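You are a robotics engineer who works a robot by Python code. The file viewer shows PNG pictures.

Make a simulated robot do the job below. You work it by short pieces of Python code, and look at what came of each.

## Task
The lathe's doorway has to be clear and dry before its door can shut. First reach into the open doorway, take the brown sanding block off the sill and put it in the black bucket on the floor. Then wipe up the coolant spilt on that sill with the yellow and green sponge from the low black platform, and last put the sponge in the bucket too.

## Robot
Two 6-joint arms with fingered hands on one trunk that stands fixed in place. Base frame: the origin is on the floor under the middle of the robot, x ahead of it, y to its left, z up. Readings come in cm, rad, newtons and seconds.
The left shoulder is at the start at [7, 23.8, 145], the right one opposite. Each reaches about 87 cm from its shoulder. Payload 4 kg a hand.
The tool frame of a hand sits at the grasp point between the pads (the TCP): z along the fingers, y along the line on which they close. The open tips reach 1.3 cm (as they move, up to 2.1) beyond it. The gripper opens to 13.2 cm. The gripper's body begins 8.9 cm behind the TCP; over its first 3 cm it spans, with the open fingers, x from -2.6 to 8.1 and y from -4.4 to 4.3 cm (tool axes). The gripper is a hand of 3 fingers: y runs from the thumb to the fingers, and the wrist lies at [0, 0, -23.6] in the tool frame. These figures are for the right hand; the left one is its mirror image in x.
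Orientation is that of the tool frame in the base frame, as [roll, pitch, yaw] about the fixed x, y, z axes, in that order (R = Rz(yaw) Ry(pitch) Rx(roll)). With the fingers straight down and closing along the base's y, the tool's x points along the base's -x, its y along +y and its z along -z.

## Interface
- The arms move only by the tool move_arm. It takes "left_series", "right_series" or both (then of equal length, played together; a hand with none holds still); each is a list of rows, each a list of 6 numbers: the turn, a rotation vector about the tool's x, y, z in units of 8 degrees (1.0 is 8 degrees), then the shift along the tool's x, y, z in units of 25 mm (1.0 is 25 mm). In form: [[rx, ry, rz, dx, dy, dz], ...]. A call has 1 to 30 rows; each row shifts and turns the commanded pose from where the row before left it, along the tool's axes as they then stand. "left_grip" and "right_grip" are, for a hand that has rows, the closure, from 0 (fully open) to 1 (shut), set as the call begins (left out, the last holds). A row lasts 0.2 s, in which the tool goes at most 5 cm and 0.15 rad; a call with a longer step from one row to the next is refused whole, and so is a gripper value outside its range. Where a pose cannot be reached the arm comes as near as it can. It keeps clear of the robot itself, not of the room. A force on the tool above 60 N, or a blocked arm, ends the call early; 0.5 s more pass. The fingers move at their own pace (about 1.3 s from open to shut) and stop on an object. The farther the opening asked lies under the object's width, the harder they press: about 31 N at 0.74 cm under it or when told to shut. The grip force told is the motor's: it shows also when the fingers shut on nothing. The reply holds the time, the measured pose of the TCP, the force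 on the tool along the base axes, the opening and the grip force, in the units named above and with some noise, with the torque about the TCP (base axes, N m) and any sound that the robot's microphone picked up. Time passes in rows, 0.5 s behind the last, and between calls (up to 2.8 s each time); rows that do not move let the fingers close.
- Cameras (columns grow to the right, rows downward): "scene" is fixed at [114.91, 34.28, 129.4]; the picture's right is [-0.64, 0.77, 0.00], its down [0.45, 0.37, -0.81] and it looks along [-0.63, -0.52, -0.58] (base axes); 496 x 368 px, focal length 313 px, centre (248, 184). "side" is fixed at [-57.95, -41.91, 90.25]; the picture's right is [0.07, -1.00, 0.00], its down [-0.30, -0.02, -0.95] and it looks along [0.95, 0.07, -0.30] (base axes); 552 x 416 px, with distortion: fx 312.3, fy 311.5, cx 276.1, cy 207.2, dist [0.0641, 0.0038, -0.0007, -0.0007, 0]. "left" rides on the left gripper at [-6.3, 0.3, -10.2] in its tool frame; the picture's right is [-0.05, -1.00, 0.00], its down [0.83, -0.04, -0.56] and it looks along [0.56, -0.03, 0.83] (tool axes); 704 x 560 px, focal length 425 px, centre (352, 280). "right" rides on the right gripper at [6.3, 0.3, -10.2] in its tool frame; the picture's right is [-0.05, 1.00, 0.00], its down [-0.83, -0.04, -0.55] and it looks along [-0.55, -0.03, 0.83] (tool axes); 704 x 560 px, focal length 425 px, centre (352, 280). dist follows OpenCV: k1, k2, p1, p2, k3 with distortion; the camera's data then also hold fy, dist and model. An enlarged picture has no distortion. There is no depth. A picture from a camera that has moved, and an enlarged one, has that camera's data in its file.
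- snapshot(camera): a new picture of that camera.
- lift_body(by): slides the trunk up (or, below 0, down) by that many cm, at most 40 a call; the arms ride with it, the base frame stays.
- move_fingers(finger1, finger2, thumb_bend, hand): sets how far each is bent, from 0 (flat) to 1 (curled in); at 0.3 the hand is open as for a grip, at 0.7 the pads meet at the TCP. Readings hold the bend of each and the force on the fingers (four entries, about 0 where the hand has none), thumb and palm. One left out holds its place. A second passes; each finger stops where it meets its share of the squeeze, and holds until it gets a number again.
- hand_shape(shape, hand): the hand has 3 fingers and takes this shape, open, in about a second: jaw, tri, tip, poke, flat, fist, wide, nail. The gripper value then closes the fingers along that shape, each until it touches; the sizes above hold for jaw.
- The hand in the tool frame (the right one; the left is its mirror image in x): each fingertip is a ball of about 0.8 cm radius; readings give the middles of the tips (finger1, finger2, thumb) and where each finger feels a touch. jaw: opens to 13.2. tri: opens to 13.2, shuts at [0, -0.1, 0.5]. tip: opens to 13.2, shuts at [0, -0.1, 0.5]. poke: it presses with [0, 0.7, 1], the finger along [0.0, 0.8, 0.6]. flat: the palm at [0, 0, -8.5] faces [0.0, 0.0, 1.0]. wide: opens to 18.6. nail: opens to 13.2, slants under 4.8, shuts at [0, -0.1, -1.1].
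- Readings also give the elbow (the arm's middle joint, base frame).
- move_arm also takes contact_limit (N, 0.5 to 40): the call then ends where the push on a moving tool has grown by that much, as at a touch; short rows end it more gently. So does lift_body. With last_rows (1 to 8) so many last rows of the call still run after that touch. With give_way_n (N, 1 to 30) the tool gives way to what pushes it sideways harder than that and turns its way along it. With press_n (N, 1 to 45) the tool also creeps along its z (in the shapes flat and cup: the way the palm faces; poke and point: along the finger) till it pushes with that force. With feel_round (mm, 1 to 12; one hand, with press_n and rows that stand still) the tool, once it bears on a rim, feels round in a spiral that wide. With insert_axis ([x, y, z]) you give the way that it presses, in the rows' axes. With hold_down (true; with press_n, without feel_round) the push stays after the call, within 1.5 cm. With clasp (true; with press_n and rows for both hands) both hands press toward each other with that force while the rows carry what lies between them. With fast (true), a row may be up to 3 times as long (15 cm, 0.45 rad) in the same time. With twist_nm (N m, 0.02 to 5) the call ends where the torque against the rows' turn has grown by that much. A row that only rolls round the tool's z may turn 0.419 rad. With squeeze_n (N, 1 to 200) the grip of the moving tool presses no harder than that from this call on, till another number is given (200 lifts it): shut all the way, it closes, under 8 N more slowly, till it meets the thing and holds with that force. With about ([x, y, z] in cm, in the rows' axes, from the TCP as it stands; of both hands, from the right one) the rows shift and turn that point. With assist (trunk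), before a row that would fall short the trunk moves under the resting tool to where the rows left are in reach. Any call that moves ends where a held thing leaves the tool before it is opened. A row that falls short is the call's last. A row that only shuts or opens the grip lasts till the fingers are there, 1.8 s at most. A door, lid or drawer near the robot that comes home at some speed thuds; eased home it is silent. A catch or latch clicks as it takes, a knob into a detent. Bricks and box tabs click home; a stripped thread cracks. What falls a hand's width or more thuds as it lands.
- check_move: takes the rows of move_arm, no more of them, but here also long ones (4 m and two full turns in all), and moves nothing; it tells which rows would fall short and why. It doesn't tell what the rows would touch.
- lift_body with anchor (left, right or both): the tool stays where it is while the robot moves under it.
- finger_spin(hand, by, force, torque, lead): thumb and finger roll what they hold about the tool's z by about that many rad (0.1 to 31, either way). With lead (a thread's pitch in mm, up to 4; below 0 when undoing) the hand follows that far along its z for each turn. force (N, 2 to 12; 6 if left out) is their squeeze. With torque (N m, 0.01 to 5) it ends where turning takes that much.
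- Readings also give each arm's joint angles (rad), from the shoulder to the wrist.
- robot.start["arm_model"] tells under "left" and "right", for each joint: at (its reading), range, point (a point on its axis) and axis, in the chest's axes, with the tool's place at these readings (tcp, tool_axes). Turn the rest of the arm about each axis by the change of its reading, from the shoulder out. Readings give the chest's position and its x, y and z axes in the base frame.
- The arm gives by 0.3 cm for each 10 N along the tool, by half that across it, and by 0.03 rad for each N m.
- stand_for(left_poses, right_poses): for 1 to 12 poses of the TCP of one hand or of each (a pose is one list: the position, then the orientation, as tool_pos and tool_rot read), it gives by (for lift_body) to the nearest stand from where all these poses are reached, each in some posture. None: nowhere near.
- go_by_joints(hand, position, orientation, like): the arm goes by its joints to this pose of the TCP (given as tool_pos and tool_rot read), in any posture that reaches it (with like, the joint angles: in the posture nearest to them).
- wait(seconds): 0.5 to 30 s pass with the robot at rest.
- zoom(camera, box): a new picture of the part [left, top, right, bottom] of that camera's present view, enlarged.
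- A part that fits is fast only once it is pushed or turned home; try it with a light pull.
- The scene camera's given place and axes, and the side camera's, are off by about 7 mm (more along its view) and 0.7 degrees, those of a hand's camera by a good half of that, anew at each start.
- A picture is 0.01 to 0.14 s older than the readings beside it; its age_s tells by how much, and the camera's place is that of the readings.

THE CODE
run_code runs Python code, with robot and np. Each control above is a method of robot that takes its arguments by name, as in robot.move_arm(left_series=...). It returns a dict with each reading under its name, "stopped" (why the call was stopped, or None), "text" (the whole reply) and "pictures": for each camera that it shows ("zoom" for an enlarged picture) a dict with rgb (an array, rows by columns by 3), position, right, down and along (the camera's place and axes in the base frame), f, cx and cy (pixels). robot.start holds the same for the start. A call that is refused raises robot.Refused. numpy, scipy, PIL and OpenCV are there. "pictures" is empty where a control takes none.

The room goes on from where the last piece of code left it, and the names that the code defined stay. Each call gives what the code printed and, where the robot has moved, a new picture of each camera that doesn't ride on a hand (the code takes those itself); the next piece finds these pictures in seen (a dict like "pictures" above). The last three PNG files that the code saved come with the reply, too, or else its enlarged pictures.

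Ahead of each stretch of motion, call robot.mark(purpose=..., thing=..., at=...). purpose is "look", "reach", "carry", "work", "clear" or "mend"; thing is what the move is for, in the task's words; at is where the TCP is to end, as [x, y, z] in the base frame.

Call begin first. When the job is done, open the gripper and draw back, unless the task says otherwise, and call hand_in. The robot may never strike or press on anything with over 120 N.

Request:
begin()

```text
The code runs in /workdir/runs/start0.
clock: 0.0
left_tool_pos: [43.21, 23.75, 98.15]
left_tool_rot: [3.141, -0.001, 3.141]
left_contact_force: [0.0, -0.4, -0.2]
left_wrist_torque: [-0.01, -0.03, 0.02]
left_gripper_width: 13.19
left_finger_force: 0.0
left_shape: jaw
left_bend: [0.3, 0.3, 0.3]
left_finger forces: [0.0, 0.1, 0.1, 0.1, 0.0, 0.0]
left_fingertips: [[-1.15, 7.33, 0.51], [1.2, 7.38, 0.55], [0.0, -7.48, 0.36]]
left_joint angles: [0.084, 0.0, 0.0, 1.855, 0.0, -1.939, 1.571]
left_elbow: [12.75, 23.69, 113.3]
right_tool_pos: [18.06, -25.3, 98.2]
right_tool_rot: [-3.141, 0.0, -3.141]
right_contact_force: [-0.4, 0.6, 0.1]
right_wrist_torque: [-0.04, 0.02, -0.02]
right_gripper_width: 13.2
right_finger_force: 0.1
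right_shape: jaw
right_bend: [0.3, 0.3, 0.3]
right_finger forces: [0.0, 0.0, 0.0, 0.0, 0.0, 0.0]
right_fingertips: [[1.26, 7.36, 0.55], [-1.22, 7.38, 0.53], [0.03, -7.53, 0.43]]
right_joint angles: [-0.798, 0.183, 0.0, 2.506, 0.129, -1.698, -1.422]
right_elbow: [-13.63, -29.47, 120.86]
trunk travel left (down, up): [-89.5, 4.5]
chest position: [0.0, -0.02, 144.98]
chest axes: [[1.0, 0.0, -0.0008], [0.0, 1.0, 0.0002], [0.0008, -0.0002, 1.0]]
at 0 s; pictures: scene, side
```

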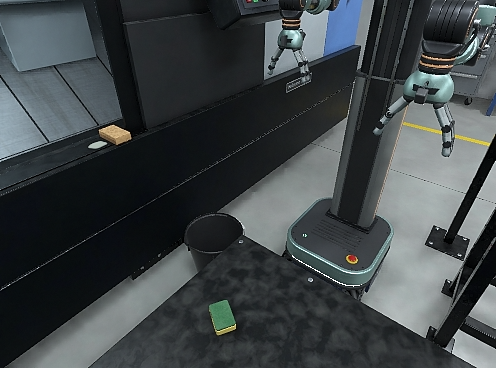

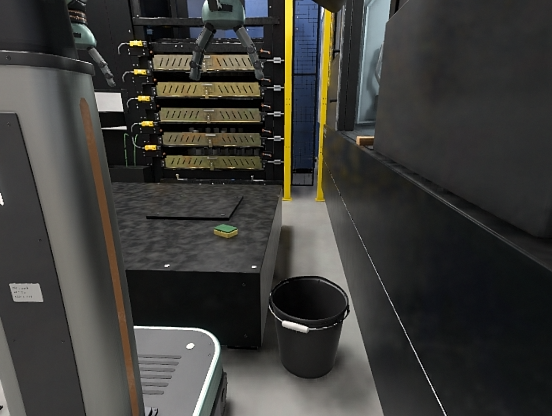

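```python
import numpy as np, cv2
from PIL import Image
print(robot.start.keys())
print(robot.start['arm_model'])
for k,v in robot.start['pictures'].items():
    print(k,{kk:vv for kk,vv in v.items() if kk!='rgb'})
z1=robot.zoom(camera='scene',box=[60,100,170,182])
z2=robot.zoom(camera='side',box=[320,100,420,175])
z3=robot.snapshot(camera='right')
print(z1['text'])
for n,z in (('a',z1),('b',z2),('c',z3)):
    for k,v in z['pictures'].items():
        print(k,{kk:vv for kk,vv in v.items() if kk!='rgb'}, v['rgb'].shape)
        Image.fromarray(v['rgb']).save(n+'.png')
```

```text
dict_keys(['stopped', 'text', 'clock', 'left_tool_pos', 'left_tool_rot', 'left_contact_force', 'left_wrist_torque', 'left_gripper_width', 'left_finger_force', 'left_shape', 'left_bend', 'left_finger forces', 'left_fingertips', 'left_joint angles', 'left_elbow', 'right_tool_pos', 'right_tool_rot', 'right_contact_force', 'right_wrist_torque', 'right_gripper_width', 'right_finger_force', 'right_shape', 'right_bend', 'right_finger forces', 'right_fingertips', 'right_joint angles', 'right_elbow', 'trunk travel left (down, up)', 'chest position', 'chest axes', 'pictures', 'arm_model'])
{'left': {'at': [0.0836, 0.0, 0.0, 1.85598, 0.0, -1.93941, 1.5708], 'range': [[-1.15192, 2.96706], [-0.40143, 2.56563], [0.0, 0.0], [0.03491, 2.51327], [-2.86234, 2.86234], [-2.00713, 2.00713], [-3.00197, 3.00197]], 'point': [[6.88, 16.81, 0.05], [6.88, 23.79, 0.05], [7.69, 23.79, -9.54], [12.56, 23.79, -31.64], [23.06, 23.79, -30.79], [43.06, 23.79, -23.04], [43.06, 23.79, -28.54]], 'axis': [[0.0, -1.0, 0.0002], [0.9964, 0.0, 0.0843], [0.0, 0.0, 0.0], [0.0, -1.0, 0.0001], [-0.9325, 0.0, -0.3612], [0.0, -1.0, 0.0001], [-0.0009, 0.0001, 1.0]], 'slides': [False, False, False, False, False, False, False], 'tcp': [43.08, 23.79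, -46.67], 'tool_axes': [[-1.0, 0.0, -0.0009], [0.0, 1.0, -0.0001], [0.0009, -0.0001, -1.0]]}, 'right': {'at': [-0.79779, 0.18291, 0.0, 2.50594, 0.12828, -1.69873, -1.42279], 'range': [[-1.15192, 2.96706], [-0.40143, 2.56563], [0.0, 0.0], [0.03491, 2.51327], [-2.86234, 2.86234], [-2.00713, 2.00713], [-3.00197, 3.00197]], 'point': [[6.88, -16.76, 0.05], [6.88, -23.74, 0.05], [0.12, -25.49, -6.56], [-13.57, -29.58, -24.12], [-3.24, -28.42, -25.76], [17.8, -25.28, -23.01], [17.81, -25.28, -28.51]], 'axis': [[0.0, -1.0, 0.0002], [-0.6989, 0.0001, 0.7152], [0.0, 0.0, 0.0], [0.1301, -0.9833, 0.1273], [0.9809, 0.1464, 0.1284], [0.1476, -0.9891, 0.0003], [0.0008, -0.0002, -1.0]], 'slides': [False, False, False, False, False, False, False], 'tcp': [17.82, -25.29, -46.64], 'tool_axes': [[-1.0, -0.0001, -0.0008], [-0.0001, 1.0, -0.0002], [0.0008, -0.0002, -1.0]]}}
scene {'position': array([114.91,  34.28, 129.4 ]), 'right': array([-0.6365,  0.7713,  0.    ]), 'down': array([ 0.4481,  0.3698, -0.8139]), 'along': array([-0.6277, -0.5181, -0.581 ]), 'f': 312.7, 'cx': 248.0, 'cy': 184.0, 'age_s': 0.071}
right {'position': array([ 11.7 , -24.96, 108.33]), 'right': array([ 5.310e-02,  9.986e-01, -1.000e-04]), 'down': array([ 0.8308, -0.0441,  0.5549]), 'along': array([ 0.554 , -0.0296, -0.8319]), 'f': 424.8, 'cx': 352.0, 'cy': 280.0, 'age_s': 0.094}
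left {'position': array([ 49.35,  23.84, 108.27]), 'right': array([ 5.190e-02, -9.986e-01,  3.000e-04]), 'down': array([-0.8297, -0.0429,  0.5567]), 'along': array([-0.5559, -0.0292, -0.8307]), 'f': 424.8, 'cx': 352.0, 'cy': 280.0, 'age_s': 0.071}
side {'position': array([-57.95, -41.91,  90.25]), 'right': array([ 0.0723, -0.9974,  0.    ]), 'down': array([-0.2997, -0.0217, -0.9538]), 'along': array([ 0.9513,  0.069 , -0.3005]), 'f': 312.3, 'cx': 276.1, 'cy': 207.2, 'fy': 311.5, 'dist': array([ 0.0641,  0.0038, -0.0007, -0.0007,  0.    ]), 'model': 'radial', 'age_s': 0.1}
4.49 times; it has an f, cx and cy of its own
zoom {'position': array([114.91,  34.28, 129.4 ]), 'right': array([-0.6365,  0.7713,  0.    ]), 'down': array([ 0.4481,  0.3698, -0.8139]), 'along': array([-0.6277, -0.5181, -0.581 ]), 'f': 1403.2, 'cx': 844.9, 'cy': 377.0, 'age_s': 0.071} (368, 496, 3)
zoom {'position': array([-57.95, -41.91,  90.25]), 'right': array([ 0.0723, -0.9974,  0.    ]), 'down': array([-0.2997, -0.0217, -0.9538]), 'along': array([ 0.9513,  0.069 , -0.3005]), 'f': 1744.5, 'cx': -242.6, 'cy': 594.9, 'age_s': 0.1} (417, 552, 3)
right {'position': array([ 11.7 , -24.96, 108.33]), 'right': array([ 5.310e-02,  9.986e-01, -1.000e-04]), 'down': array([ 0.8308, -0.0441,  0.5549]), 'along': array([ 0.554 , -0.0296, -0.8319]), 'f': 424.8, 'cx': 352.0, 'cy': 280.0, 'age_s': 0.094} (560, 704, 3)
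at 0 s; pictures: a.png, b.png, c.png
```

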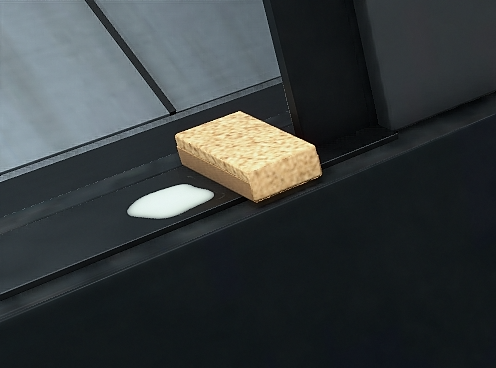

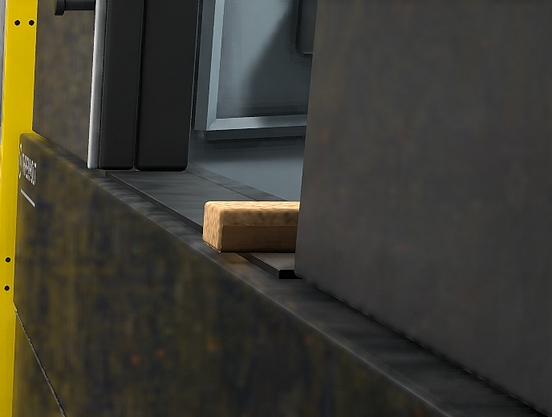

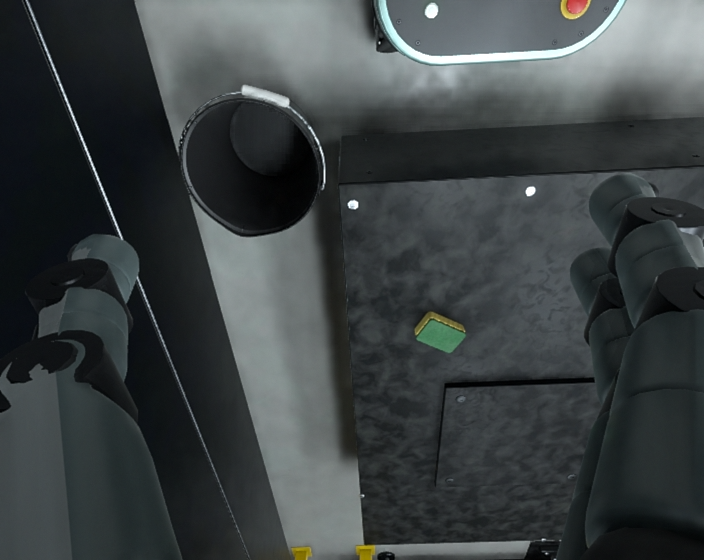

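```python
from scipy.spatial.transform import Rotation as Ro
np.set_printoptions(precision=2,suppress=True,linewidth=160)
def ray(c,u,v):
    if 'dist' in c:
        K=np.array([[c['f'],0,c['cx']],[0,c.get('fy',c['f']),c['cy']],[0,0,1]])
        p=cv2.undistortPoints(np.array([[[u,v]]],float),K,np.array(c['dist'],float))[0,0]
        x,y=p
    else:
        x=(u-c['cx'])/c['f'];y=(v-c['cy'])/c['f']
    d=np.array(c['along'])+x*np.array(c['right'])+y*np.array(c['down'])
    return np.array(c['position'],float),d/np.linalg.norm(d)
def onz(c,u,v,z):
    o,d=ray(c,u,v);return o+d*(z-o[2])/d[2]
def onp(c,u,v,ax,val):
    o,d=ray(c,u,v);return o+d*(val-o[ax])/d[ax]
def tri(*obs):
    A=np.zeros((3,3));b=np.zeros(3);rs=[]
    for c,u,v in obs:
        o,d=ray(c,u,v);M=np.eye(3)-np.outer(d,d);A+=M;b+=M@o;rs.append((o,M))
    p=np.linalg.solve(A,b)
    return p,[round(float(np.linalg.norm(M@(p-o))),2) for o,M in rs]
def proj(c,P):
    q=np.array(P,float)-c['position'];x=q@c['right']/(q@c['along']);y=q@c['down']/(q@c['along'])
    if 'dist' in c:
        k=c['dist'];r2=x*x+y*y;s=1+k[0]*r2+k[1]*r2*r2
        x,y=x*s+2*k[2]*x*y+k[3]*(r2+2*x*x),y*s+k[2]*(r2+2*y*y)+2*k[3]*x*y
    return np.array([c['cx']+c['f']*x,c['cy']+c.get('fy',c['f'])*y])
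def save(c,name,s=1,gam=1.0,crop=None):
    im=c['rgb']
    if crop: im=im[crop[1]:crop[3],crop[0]:crop[2]]
    if gam!=1: im=(255*(im/255.)**gam).astype(np.uint8)
    if s!=1: im=cv2.resize(im,None,fx=s,fy=s,interpolation=cv2.INTER_CUBIC)
    Image.fromarray(im).save(name)
def zoom(cam,box): return robot.zoom(camera=cam,box=box)['pictures']['zoom']
def snap(cam): return robot.snapshot(camera=cam)['pictures'][cam]
S0=robot.start['pictures']
Zb_scene=z1['pictures']['zoom'];Zb_side=z2['pictures']['zoom'];R0=z3['pictures']['right']
save(S0['scene'],'a.png',2,0.6);save(S0['side'],'b.png',2,0.6)
L0=snap('left');save(L0,'c.png',1,0.7)
```

```text
at 0 s; pictures: a.png, b.png, c.png
```

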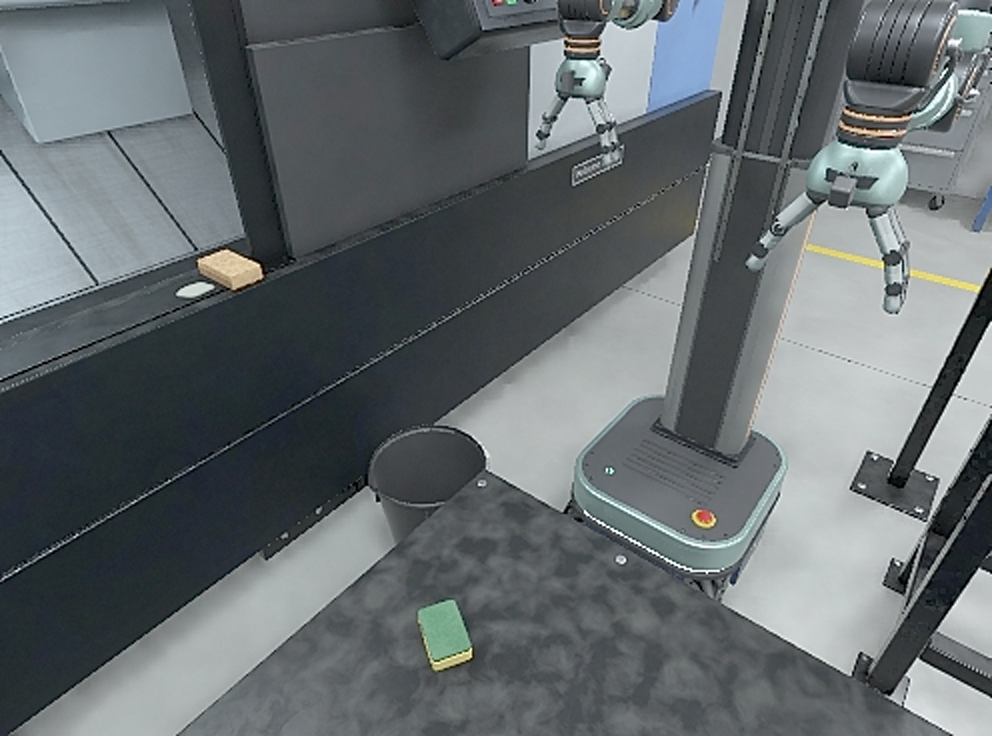

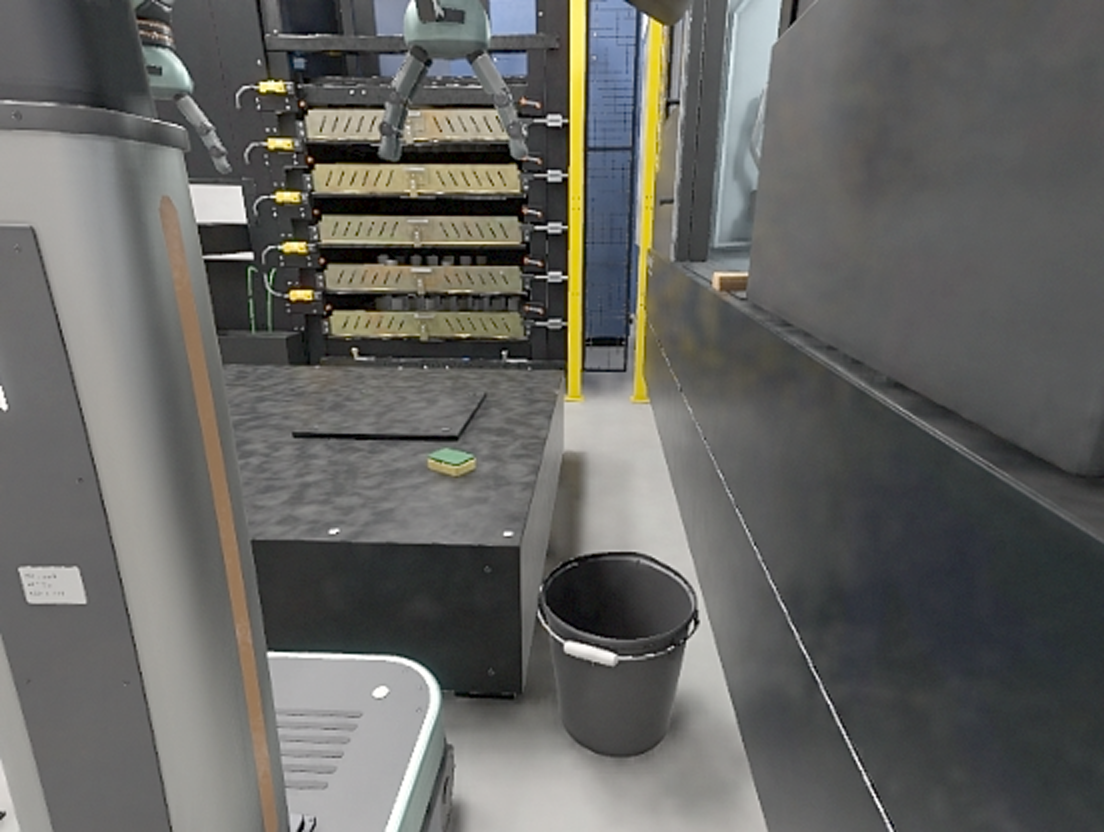

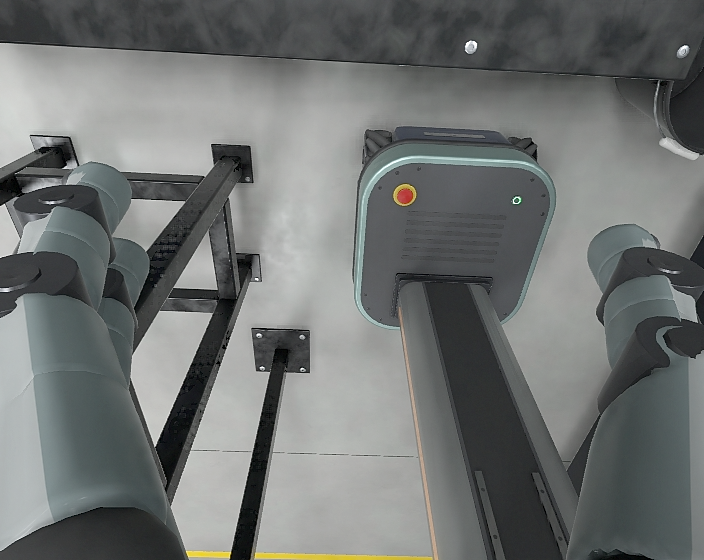

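```python
Zs_scene=zoom('scene',[180,285,264,347]);Zs_side=zoom('side',[180,197,272,266]);Zs_r=zoom('right',[382,285,500,379])
save(Zs_scene,'a.png',2,0.8);save(Zs_side,'b.png',2,0.8);save(Zs_r,'c.png',1,0.8)
print(Zs_r['rgb'].shape,Zs_side['rgb'].shape,Zs_scene['rgb'].shape)
```

```text
(560, 704, 3) (417, 552, 3) (368, 496, 3)
at 0 s; pictures: a.png, b.png, c.png
```

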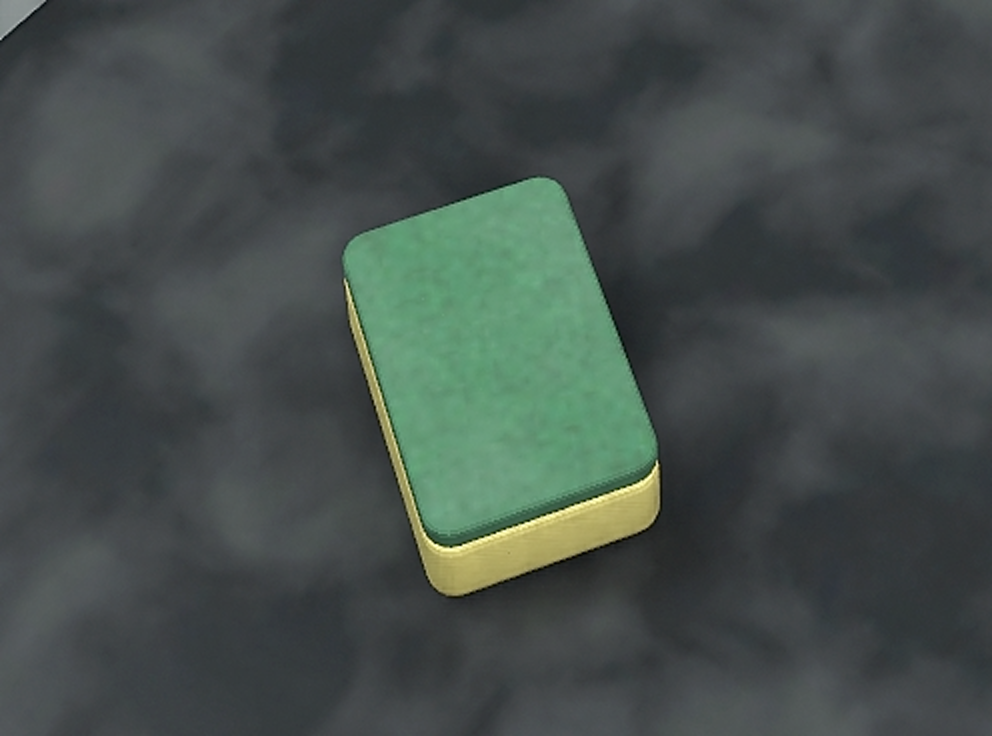

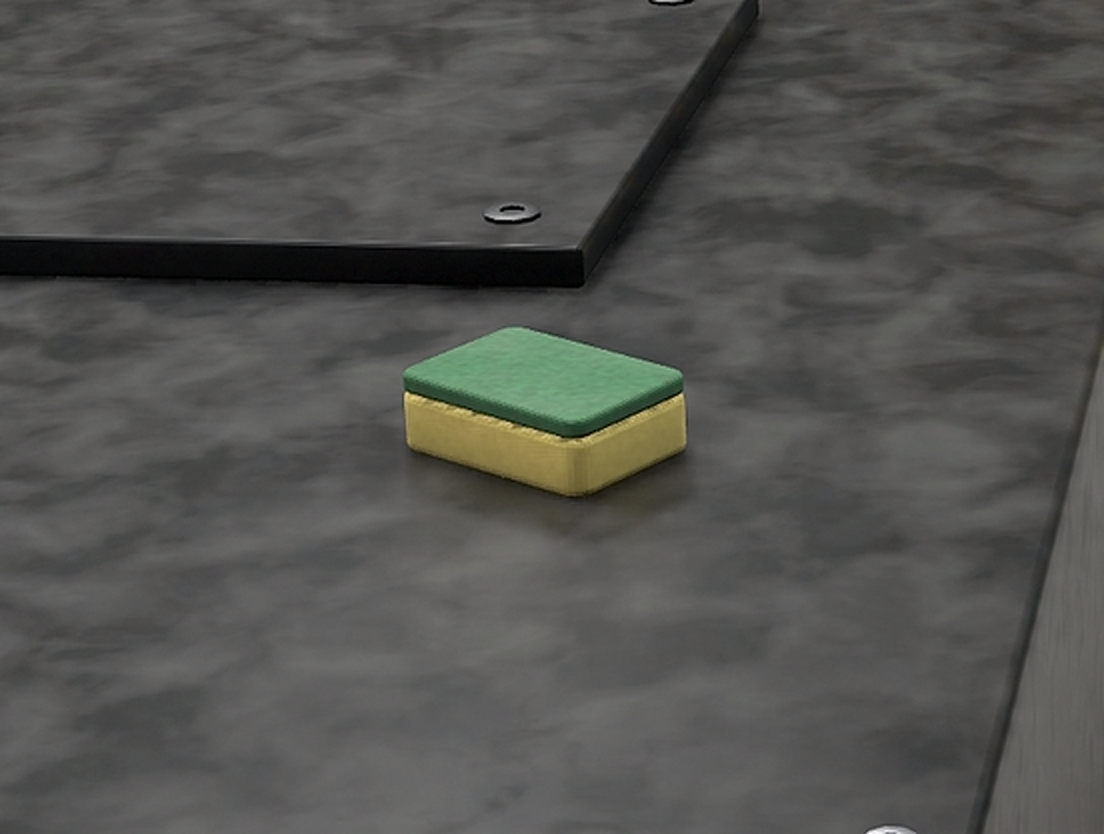

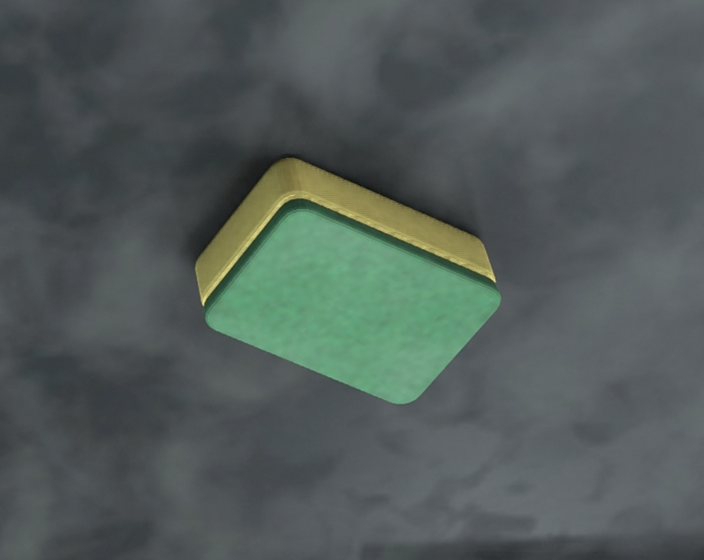

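```python
sc=[(556,170),(664,460),(432,542),(338,243)];sd=[(574,426),(395,375),(513,322),(692,373)];rr=[(297,203),(507,296),(406,411),(199,321)]
P=[]
for a,b,c in zip(sc,sd,rr):
    p,e=tri((Zs_scene,a[0]/2,a[1]/2),(Zs_side,b[0]/2,b[1]/2),(Zs_r,*c));P.append(p);print(p,e, tri((Zs_scene,a[0]/2,a[1]/2),(Zs_r,*c)))
P=np.array(P);print(P.mean(0),[np.linalg.norm(P[i]-P[i-1]) for i in range(4)],P[1]-P[0],P[2]-P[3])
print('sponge bottom',tri((Zs_side,575/2,497/2),(Zs_r,287,155)))
# platform bolts
print('bolt1',tri((S0['scene'],241,242),(S0['side'],254,266.5),(R0,353,205),(L0,683,51)))
print('bolt2',tri((S0['scene'],310.5,280),(S0['side'],167,265.5),(R0,530.5,191),(L0,471,47)))
Zb_scene=zoom('scene',[75,105,158,167]);Zb_side=zoom('side',[325,108,417,177])
save(Zb_scene,'a.png',2,0.6);save(Zb_side,'b.png',2,0.6)
Zk=zoom('right',[150,70,370,245]);save(Zk,'c.png',1,0.6)
```

```text
[ 70.66 -11.    37.05] [0.28, 0.27, 0.4] (array([ 70.62, -11.07,  36.7 ]), [0.27, 0.27])
[75.34 -2.94 37.09] [0.17, 0.22, 0.29] (array([75.31, -2.98, 36.81]), [0.16, 0.16])
[80.93 -6.19 37.19] [0.13, 0.3, 0.31] (array([80.9 , -6.23, 36.82]), [0.08, 0.08])
[ 76.23 -14.3   37.  ] [0.19, 0.35, 0.42] (array([ 76.19, -14.35,  36.56]), [0.18, 0.18])
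[75.79 -8.61 37.08] [np.float64(6.478258768115391), np.float64(9.314628221089741), np.float64(6.4637555497681625), np.float64(9.368336563873935)] [4.69 8.05 0.04] [4.7  8.1  0.19]
sponge bottom (array([ 69.66, -11.04,  34.89]), [0.07, 0.07])
bolt1 (array([ 44.97, -26.69,  34.15]), [0.75, 0.55, 0.73, 0.72])
bolt2 (array([43.65,  5.74, 34.35]), [0.54, 0.26, 0.72, 0.47])
at 0 s; pictures: a.png, b.png, c.png
```

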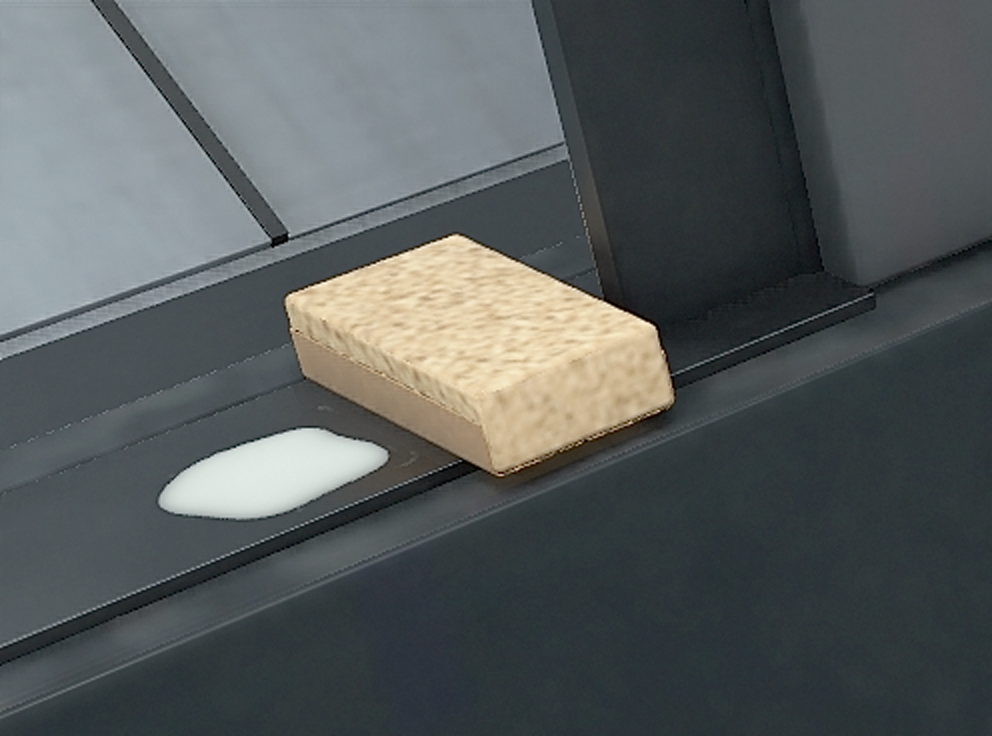

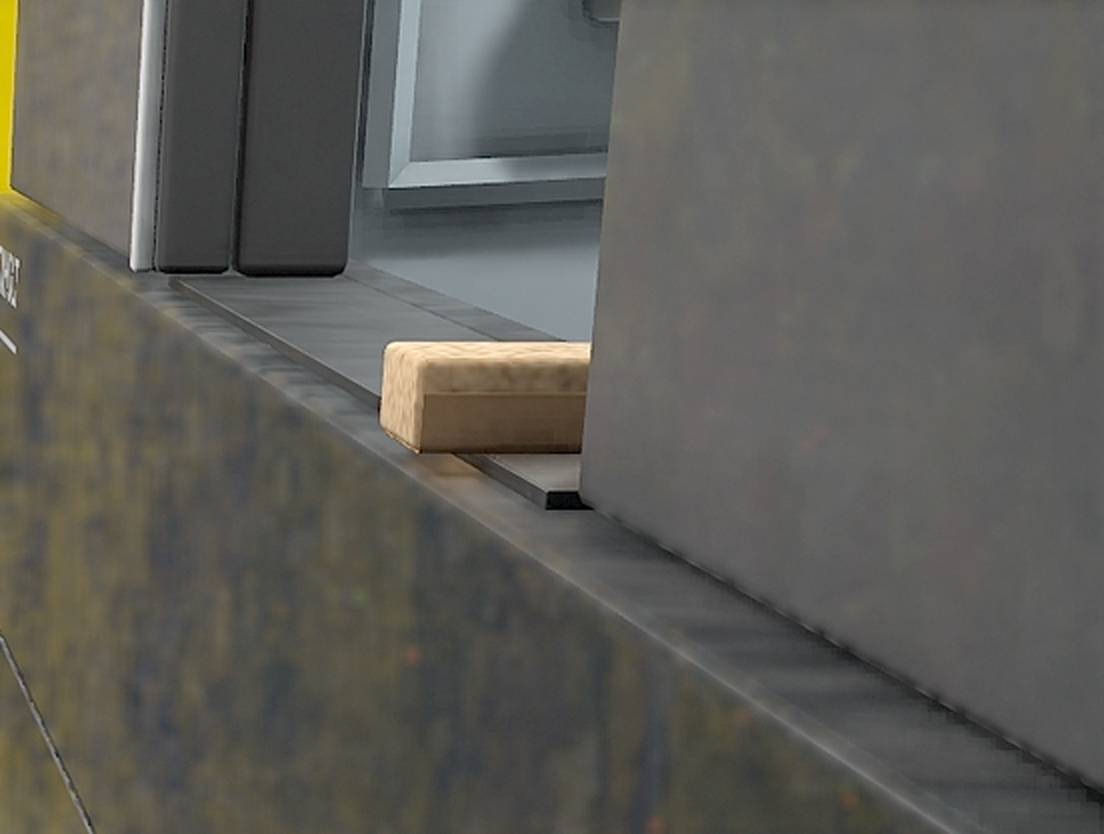

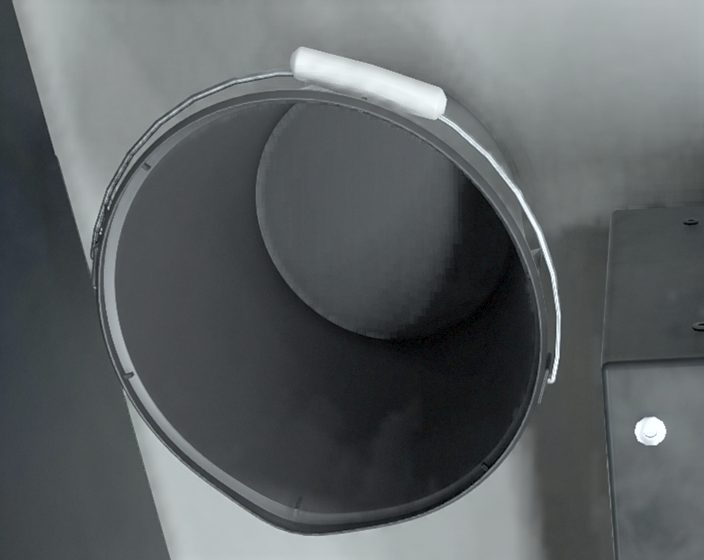

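```python
def T2(a,b): return tri((Zb_scene,a[0]/2,a[1]/2),(Zb_side,b[0]/2,b[1]/2))
print('Ctop',T2((657,324),(424,346)));print('Dtop',T2((480,395),(385,343)))
print('Cbot',T2((676,404),(420,453)));print('Dbot',T2((498,477),(380,428)))
print('plate',T2((876,290),(547,491)),T2((876,308),(547,509)))
print('panel corner',T2((862,285),(580,500)))
```

```text
Ctop (array([ 62.9 , -64.01,  79.66]), [0.6, 0.6])
Dtop (array([ 68.84, -63.96,  79.43]), [0.41, 0.41])
Cbot (array([ 62.77, -64.21,  76.61]), [0.4, 0.4])
Dbot (array([ 68.95, -64.02,  76.72]), [0.4, 0.4])
plate (array([ 53.92, -66.24,  76.55]), [0.38, 0.38]) (array([ 54.03, -66.29,  75.98]), [0.43, 0.43])
panel corner (array([ 53.8 , -67.18,  76.35]), [0.34, 0.34])
at 0 s; pictures: none, as the robot has not moved
```

```python
zs=76.3
def Q(u,v,z): return onz(Zb_scene,u/2,v/2,z)
for n,u,v in (('A',285,298),('B',457,233),('C',657,324),('D',480,395)): print(n,Q(u,v,zs+2.9))
for n,u,v in (("A'",303,374),("C'",676,404),("D'",498,477),('spill L',158,500),('spill R',390,456),('spill far',305,428),('spill near',250,520),('spill far2',200,458),('spill n2',330,490),('jamb',604,300),('jamb2',825,270),('plate c',876,290),('plate front',0,648),('plate back',0,492),('plate back2',300,377),('plate back3',590,270),('ledge back',0,447),('ledge front',0,715),('ledge front2',992,290)): print(n,Q(u,v,zs))
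print('side door corners')
for n,u,v in (('plate far',170,278),('door1',157,273),('door2',232,273),('door3',347,274),('door0',132,270)): print(n,onz(Zb_side,u/2,v/2,76.9))
a=zoom('scene',[0,0,248,184]);save(a,'a.png',2,0.6);Za=a
b=zoom('side',[276,0,460,139]);save(b,'b.png',2,0.6);Zd=b
c=zoom('scene',[170,0,340,126]);save(c,'c.png',2,0.6);Zc=c
```

```text
A [ 69.23 -73.94  79.2 ]
B [ 63.3  -74.12  79.2 ]
C [ 62.99 -63.58  79.2 ]
D [ 68.97 -63.51  79.2 ]
A' [ 69.05 -74.71  76.3 ]
C' [ 62.8  -63.95  76.3 ]
D' [ 68.89 -63.96  76.3 ]
spill L [ 76.05 -70.43  76.3 ]
spill R [ 70.23 -67.66  76.3 ]
spill far [ 70.91 -71.3   76.3 ]
spill near [ 74.95 -67.2   76.3 ]
spill far2 [ 73.93 -71.95  76.3 ]
spill n2 [ 72.5  -67.08  76.3 ]
jamb [ 60.08 -72.08  76.3 ]
jamb2 [ 54.17 -68.44  76.3 ]
plate c [ 54.02 -65.89  76.3 ]
plate front [ 83.11 -65.71  76.3 ]
plate back [ 78.78 -74.5   76.3 ]
plate back2 [ 69.22 -74.59  76.3 ]
plate back3 [ 59.1  -74.41  76.3 ]
ledge back [ 77.42 -77.27  76.3 ]
ledge front [ 84.79 -62.29  76.3 ]
ledge front2 [ 51.61 -62.98  76.3 ]
side door corners
plate far [142.23 -65.99  76.9 ]
door1 [145.97 -65.76  76.9 ]
door2 [146.25 -69.64  76.9 ]
door3 [145.91 -75.46  76.9 ]
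door0 [148.21 -64.72  76.9 ]
at 0 s; pictures: a.png, b.png, c.png
```

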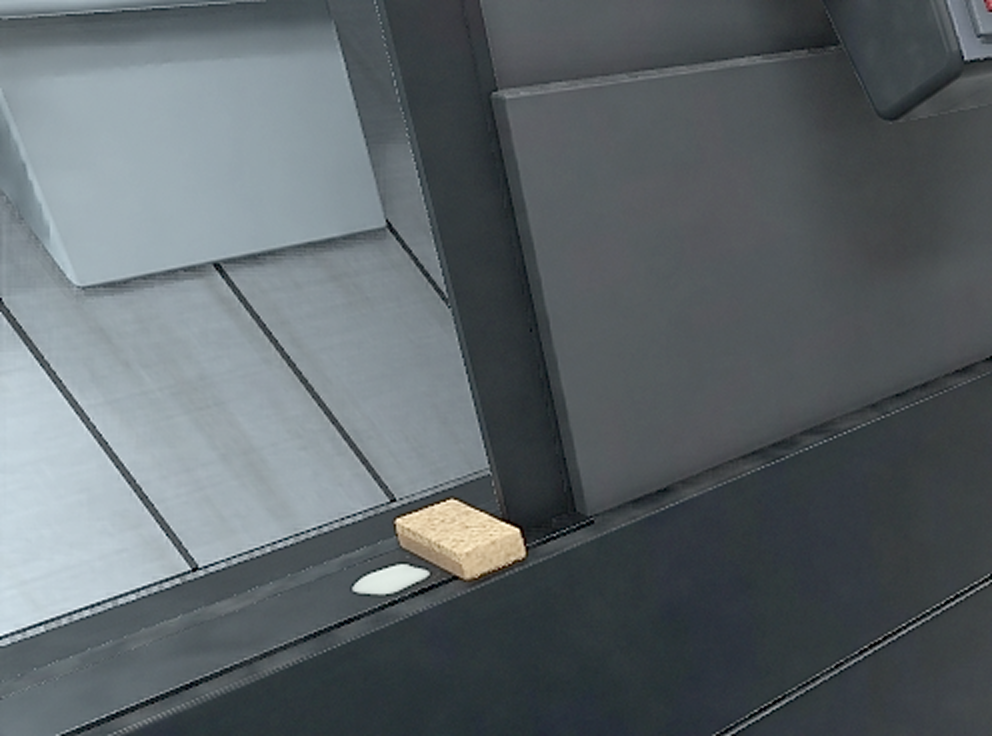

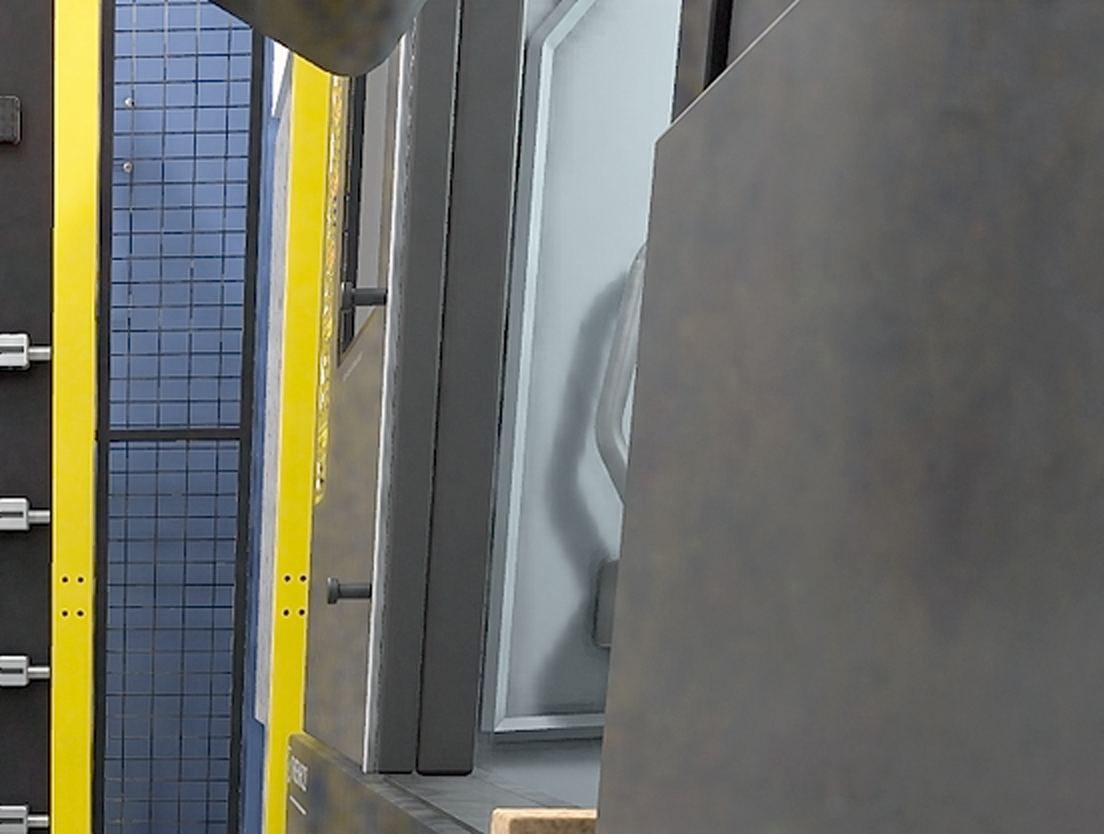

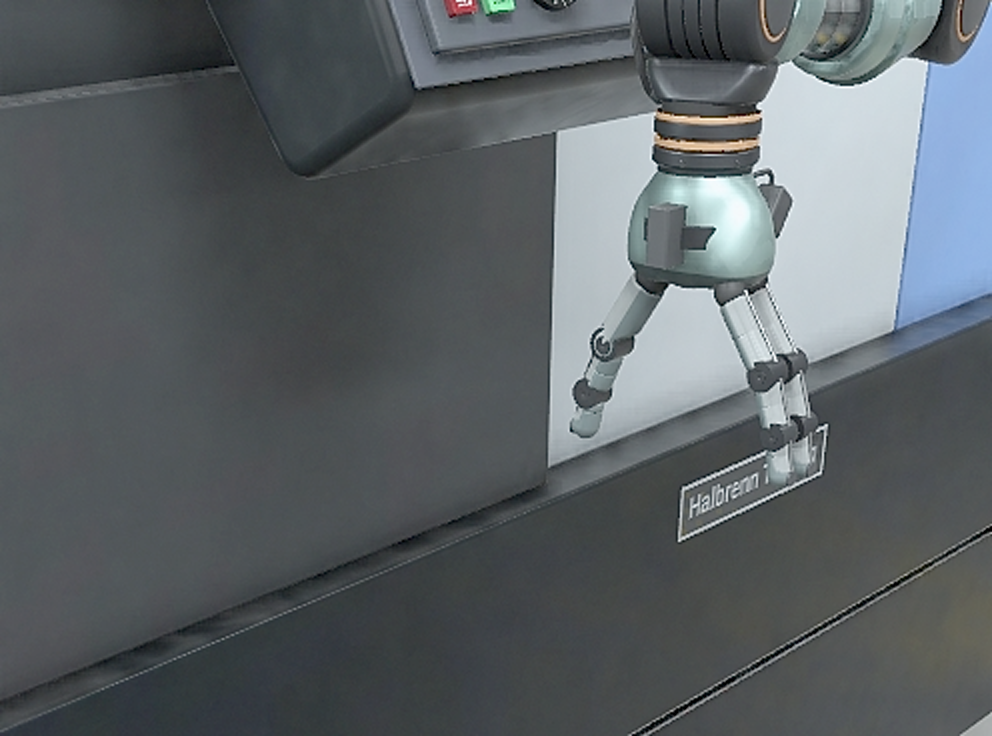

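```python
for yv in (-68.4,-69,-70,-72):
    print(yv,'jamb edge',onp(Zb_scene,604/2,300/2,1,yv),onp(Zb_scene,533/2,0,1,yv),onp(Za,375/2,0,1,yv))
print('jamb base',Q(680,325,76.3),Q(750,298,76.3))
print('panel top corner',tri((Za,497/2,93/2),(Zd,657/2,142/2)))
print('ctrl lowest',tri((Zc,305/2,178/2),(Zd,345/2,76/2)))
print('ctrl front-lower', [onp(Zc,412/2,95/2,0,x) for x in (25,28,30,32,34)])
print('ctrl low edge', [onp(Zc,305/2,178/2,0,x) for x in (20,25,28,30,32,34)])
# bucket
print('handle',tri((Zk,298,62),(S0['side'],615/2,660/2)),tri((Zk,443,103),(S0['side'],566/2,647/2)))
rim=[(97,280),(110,200),(160,130),(240,97),(330,93),(420,125),(500,200),(543,300),(545,380),(510,460),(420,520),(130,400),(200,475)]
for z in (24,26,28,30):
    p=np.array([onz(Zk,u,v,z) for u,v in rim])[:,:2]
    A=np.c_[2*p,np.ones(len(p))];s=np.linalg.lstsq(A,(p**2).sum(1),rcond=None)[0]
    rim2=[(540,600),(560,568),(620,552),(670,567),(697,600),(670,630),(620,640),(565,626)]
    p2=np.array([onz(S0['side'],u/2,v/2,z) for u,v in rim2])[:,:2]
    A=np.c_[2*p2,np.ones(len(p2))];s2=np.linalg.lstsq(A,(p2**2).sum(1),rcond=None)[0]
    rim3=[(369,470),(385,438),(430,426),(470,436),(487,462),(410,507),(380,494)]
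    p3=np.array([onz(S0['scene'],u/2,v/2,z) for u,v in rim3])[:,:2]
    A=np.c_[2*p3,np.ones(len(p3))];s3=np.linalg.lstsq(A,(p3**2).sum(1),rcond=None)[0]
    print(z,s[:2],np.sqrt(s[2]+s[0]**2+s[1]**2),s2[:2],np.sqrt(s2[2]+s2[0]**2+s2[1]**2),s3[:2],np.sqrt(s3[2]+s3[0]**2+s3[1]**2))
print('platform corner',tri((R0,340,183),(S0['side'],260,273),(S0['scene'],243.5,235.5)))
a=zoom('scene',[85,70,168,132]);save(a,'a.png',2,0.45);Zj=a
b=zoom('side',[280,0,372,69]);save(b,'b.png',2,0.6)
c=zoom('scene',[195,0,295,74]);save(c,'c.png',2,0.5);Zc2=c
```

```text
-68.4 jamb edge [ 61.97 -68.4   78.14] [ 61.86 -68.4   87.88] [ 61.8  -68.4  120.02]
-69 jamb edge [ 61.66 -69.    77.84] [ 61.55 -69.    87.64] [ 61.49 -69.   119.96]
-70 jamb edge [ 61.15 -70.    77.34] [ 61.03 -70.    87.23] [ 60.97 -70.   119.87]
-72 jamb edge [ 60.12 -72.    76.34] [ 60.   -72.    86.42] [ 59.94 -72.   119.69]
jamb base [ 59.56 -68.6   76.3 ] [ 56.98 -68.55  76.3 ]
panel top corner (array([ 54.08, -67.24, 113.69]), [0.59, 0.59])
ctrl lowest (array([ 27.76, -49.16, 110.31]), [0.78, 0.78])
ctrl front-lower [array([ 25.  , -43.16, 114.17]), array([ 28.  , -40.58, 114.68]), array([ 30.  , -38.86, 115.02]), array([ 32.  , -37.13, 115.36]), array([ 34.  , -35.41, 115.7 ])]
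ctrl low edge [array([ 20.  , -56.79, 107.74]), array([ 25.  , -52.  , 108.88]), array([ 28.  , -49.12, 109.56]), array([ 30.  , -47.2 , 110.02]), array([ 32.  , -45.28, 110.48]), array([ 34.  , -43.36, 110.93])]
handle (array([ 24.76, -45.7 ,  24.09]), [0.03, 0.03]) (array([ 27.46, -37.83,  23.89]), [0.13, 0.13])
24 [ 40.52 -47.07] 14.315040580755754 [ 43.67 -46.66] 14.036706728590897 [ 41.71 -47.41] 13.989101239175497
26 [ 39.84 -46.55] 13.97554003336432 [ 40.61 -46.51] 13.612957091501238 [ 43.1  -45.86] 13.72365339782469
28 [ 39.16 -46.02] 13.63603948597293 [ 37.54 -46.37] 13.189207454411665 [ 44.49 -44.31] 13.458205556474175
30 [ 38.47 -45.5 ] 13.296538938581492 [ 34.47 -46.23] 12.765457817322018 [ 45.88 -42.76] 13.192757715123573
platform corner (array([ 41.02, -28.83,  33.3 ]), [0.87, 0.73, 0.54])
at 0 s; pictures: a.png, b.png, c.png
```

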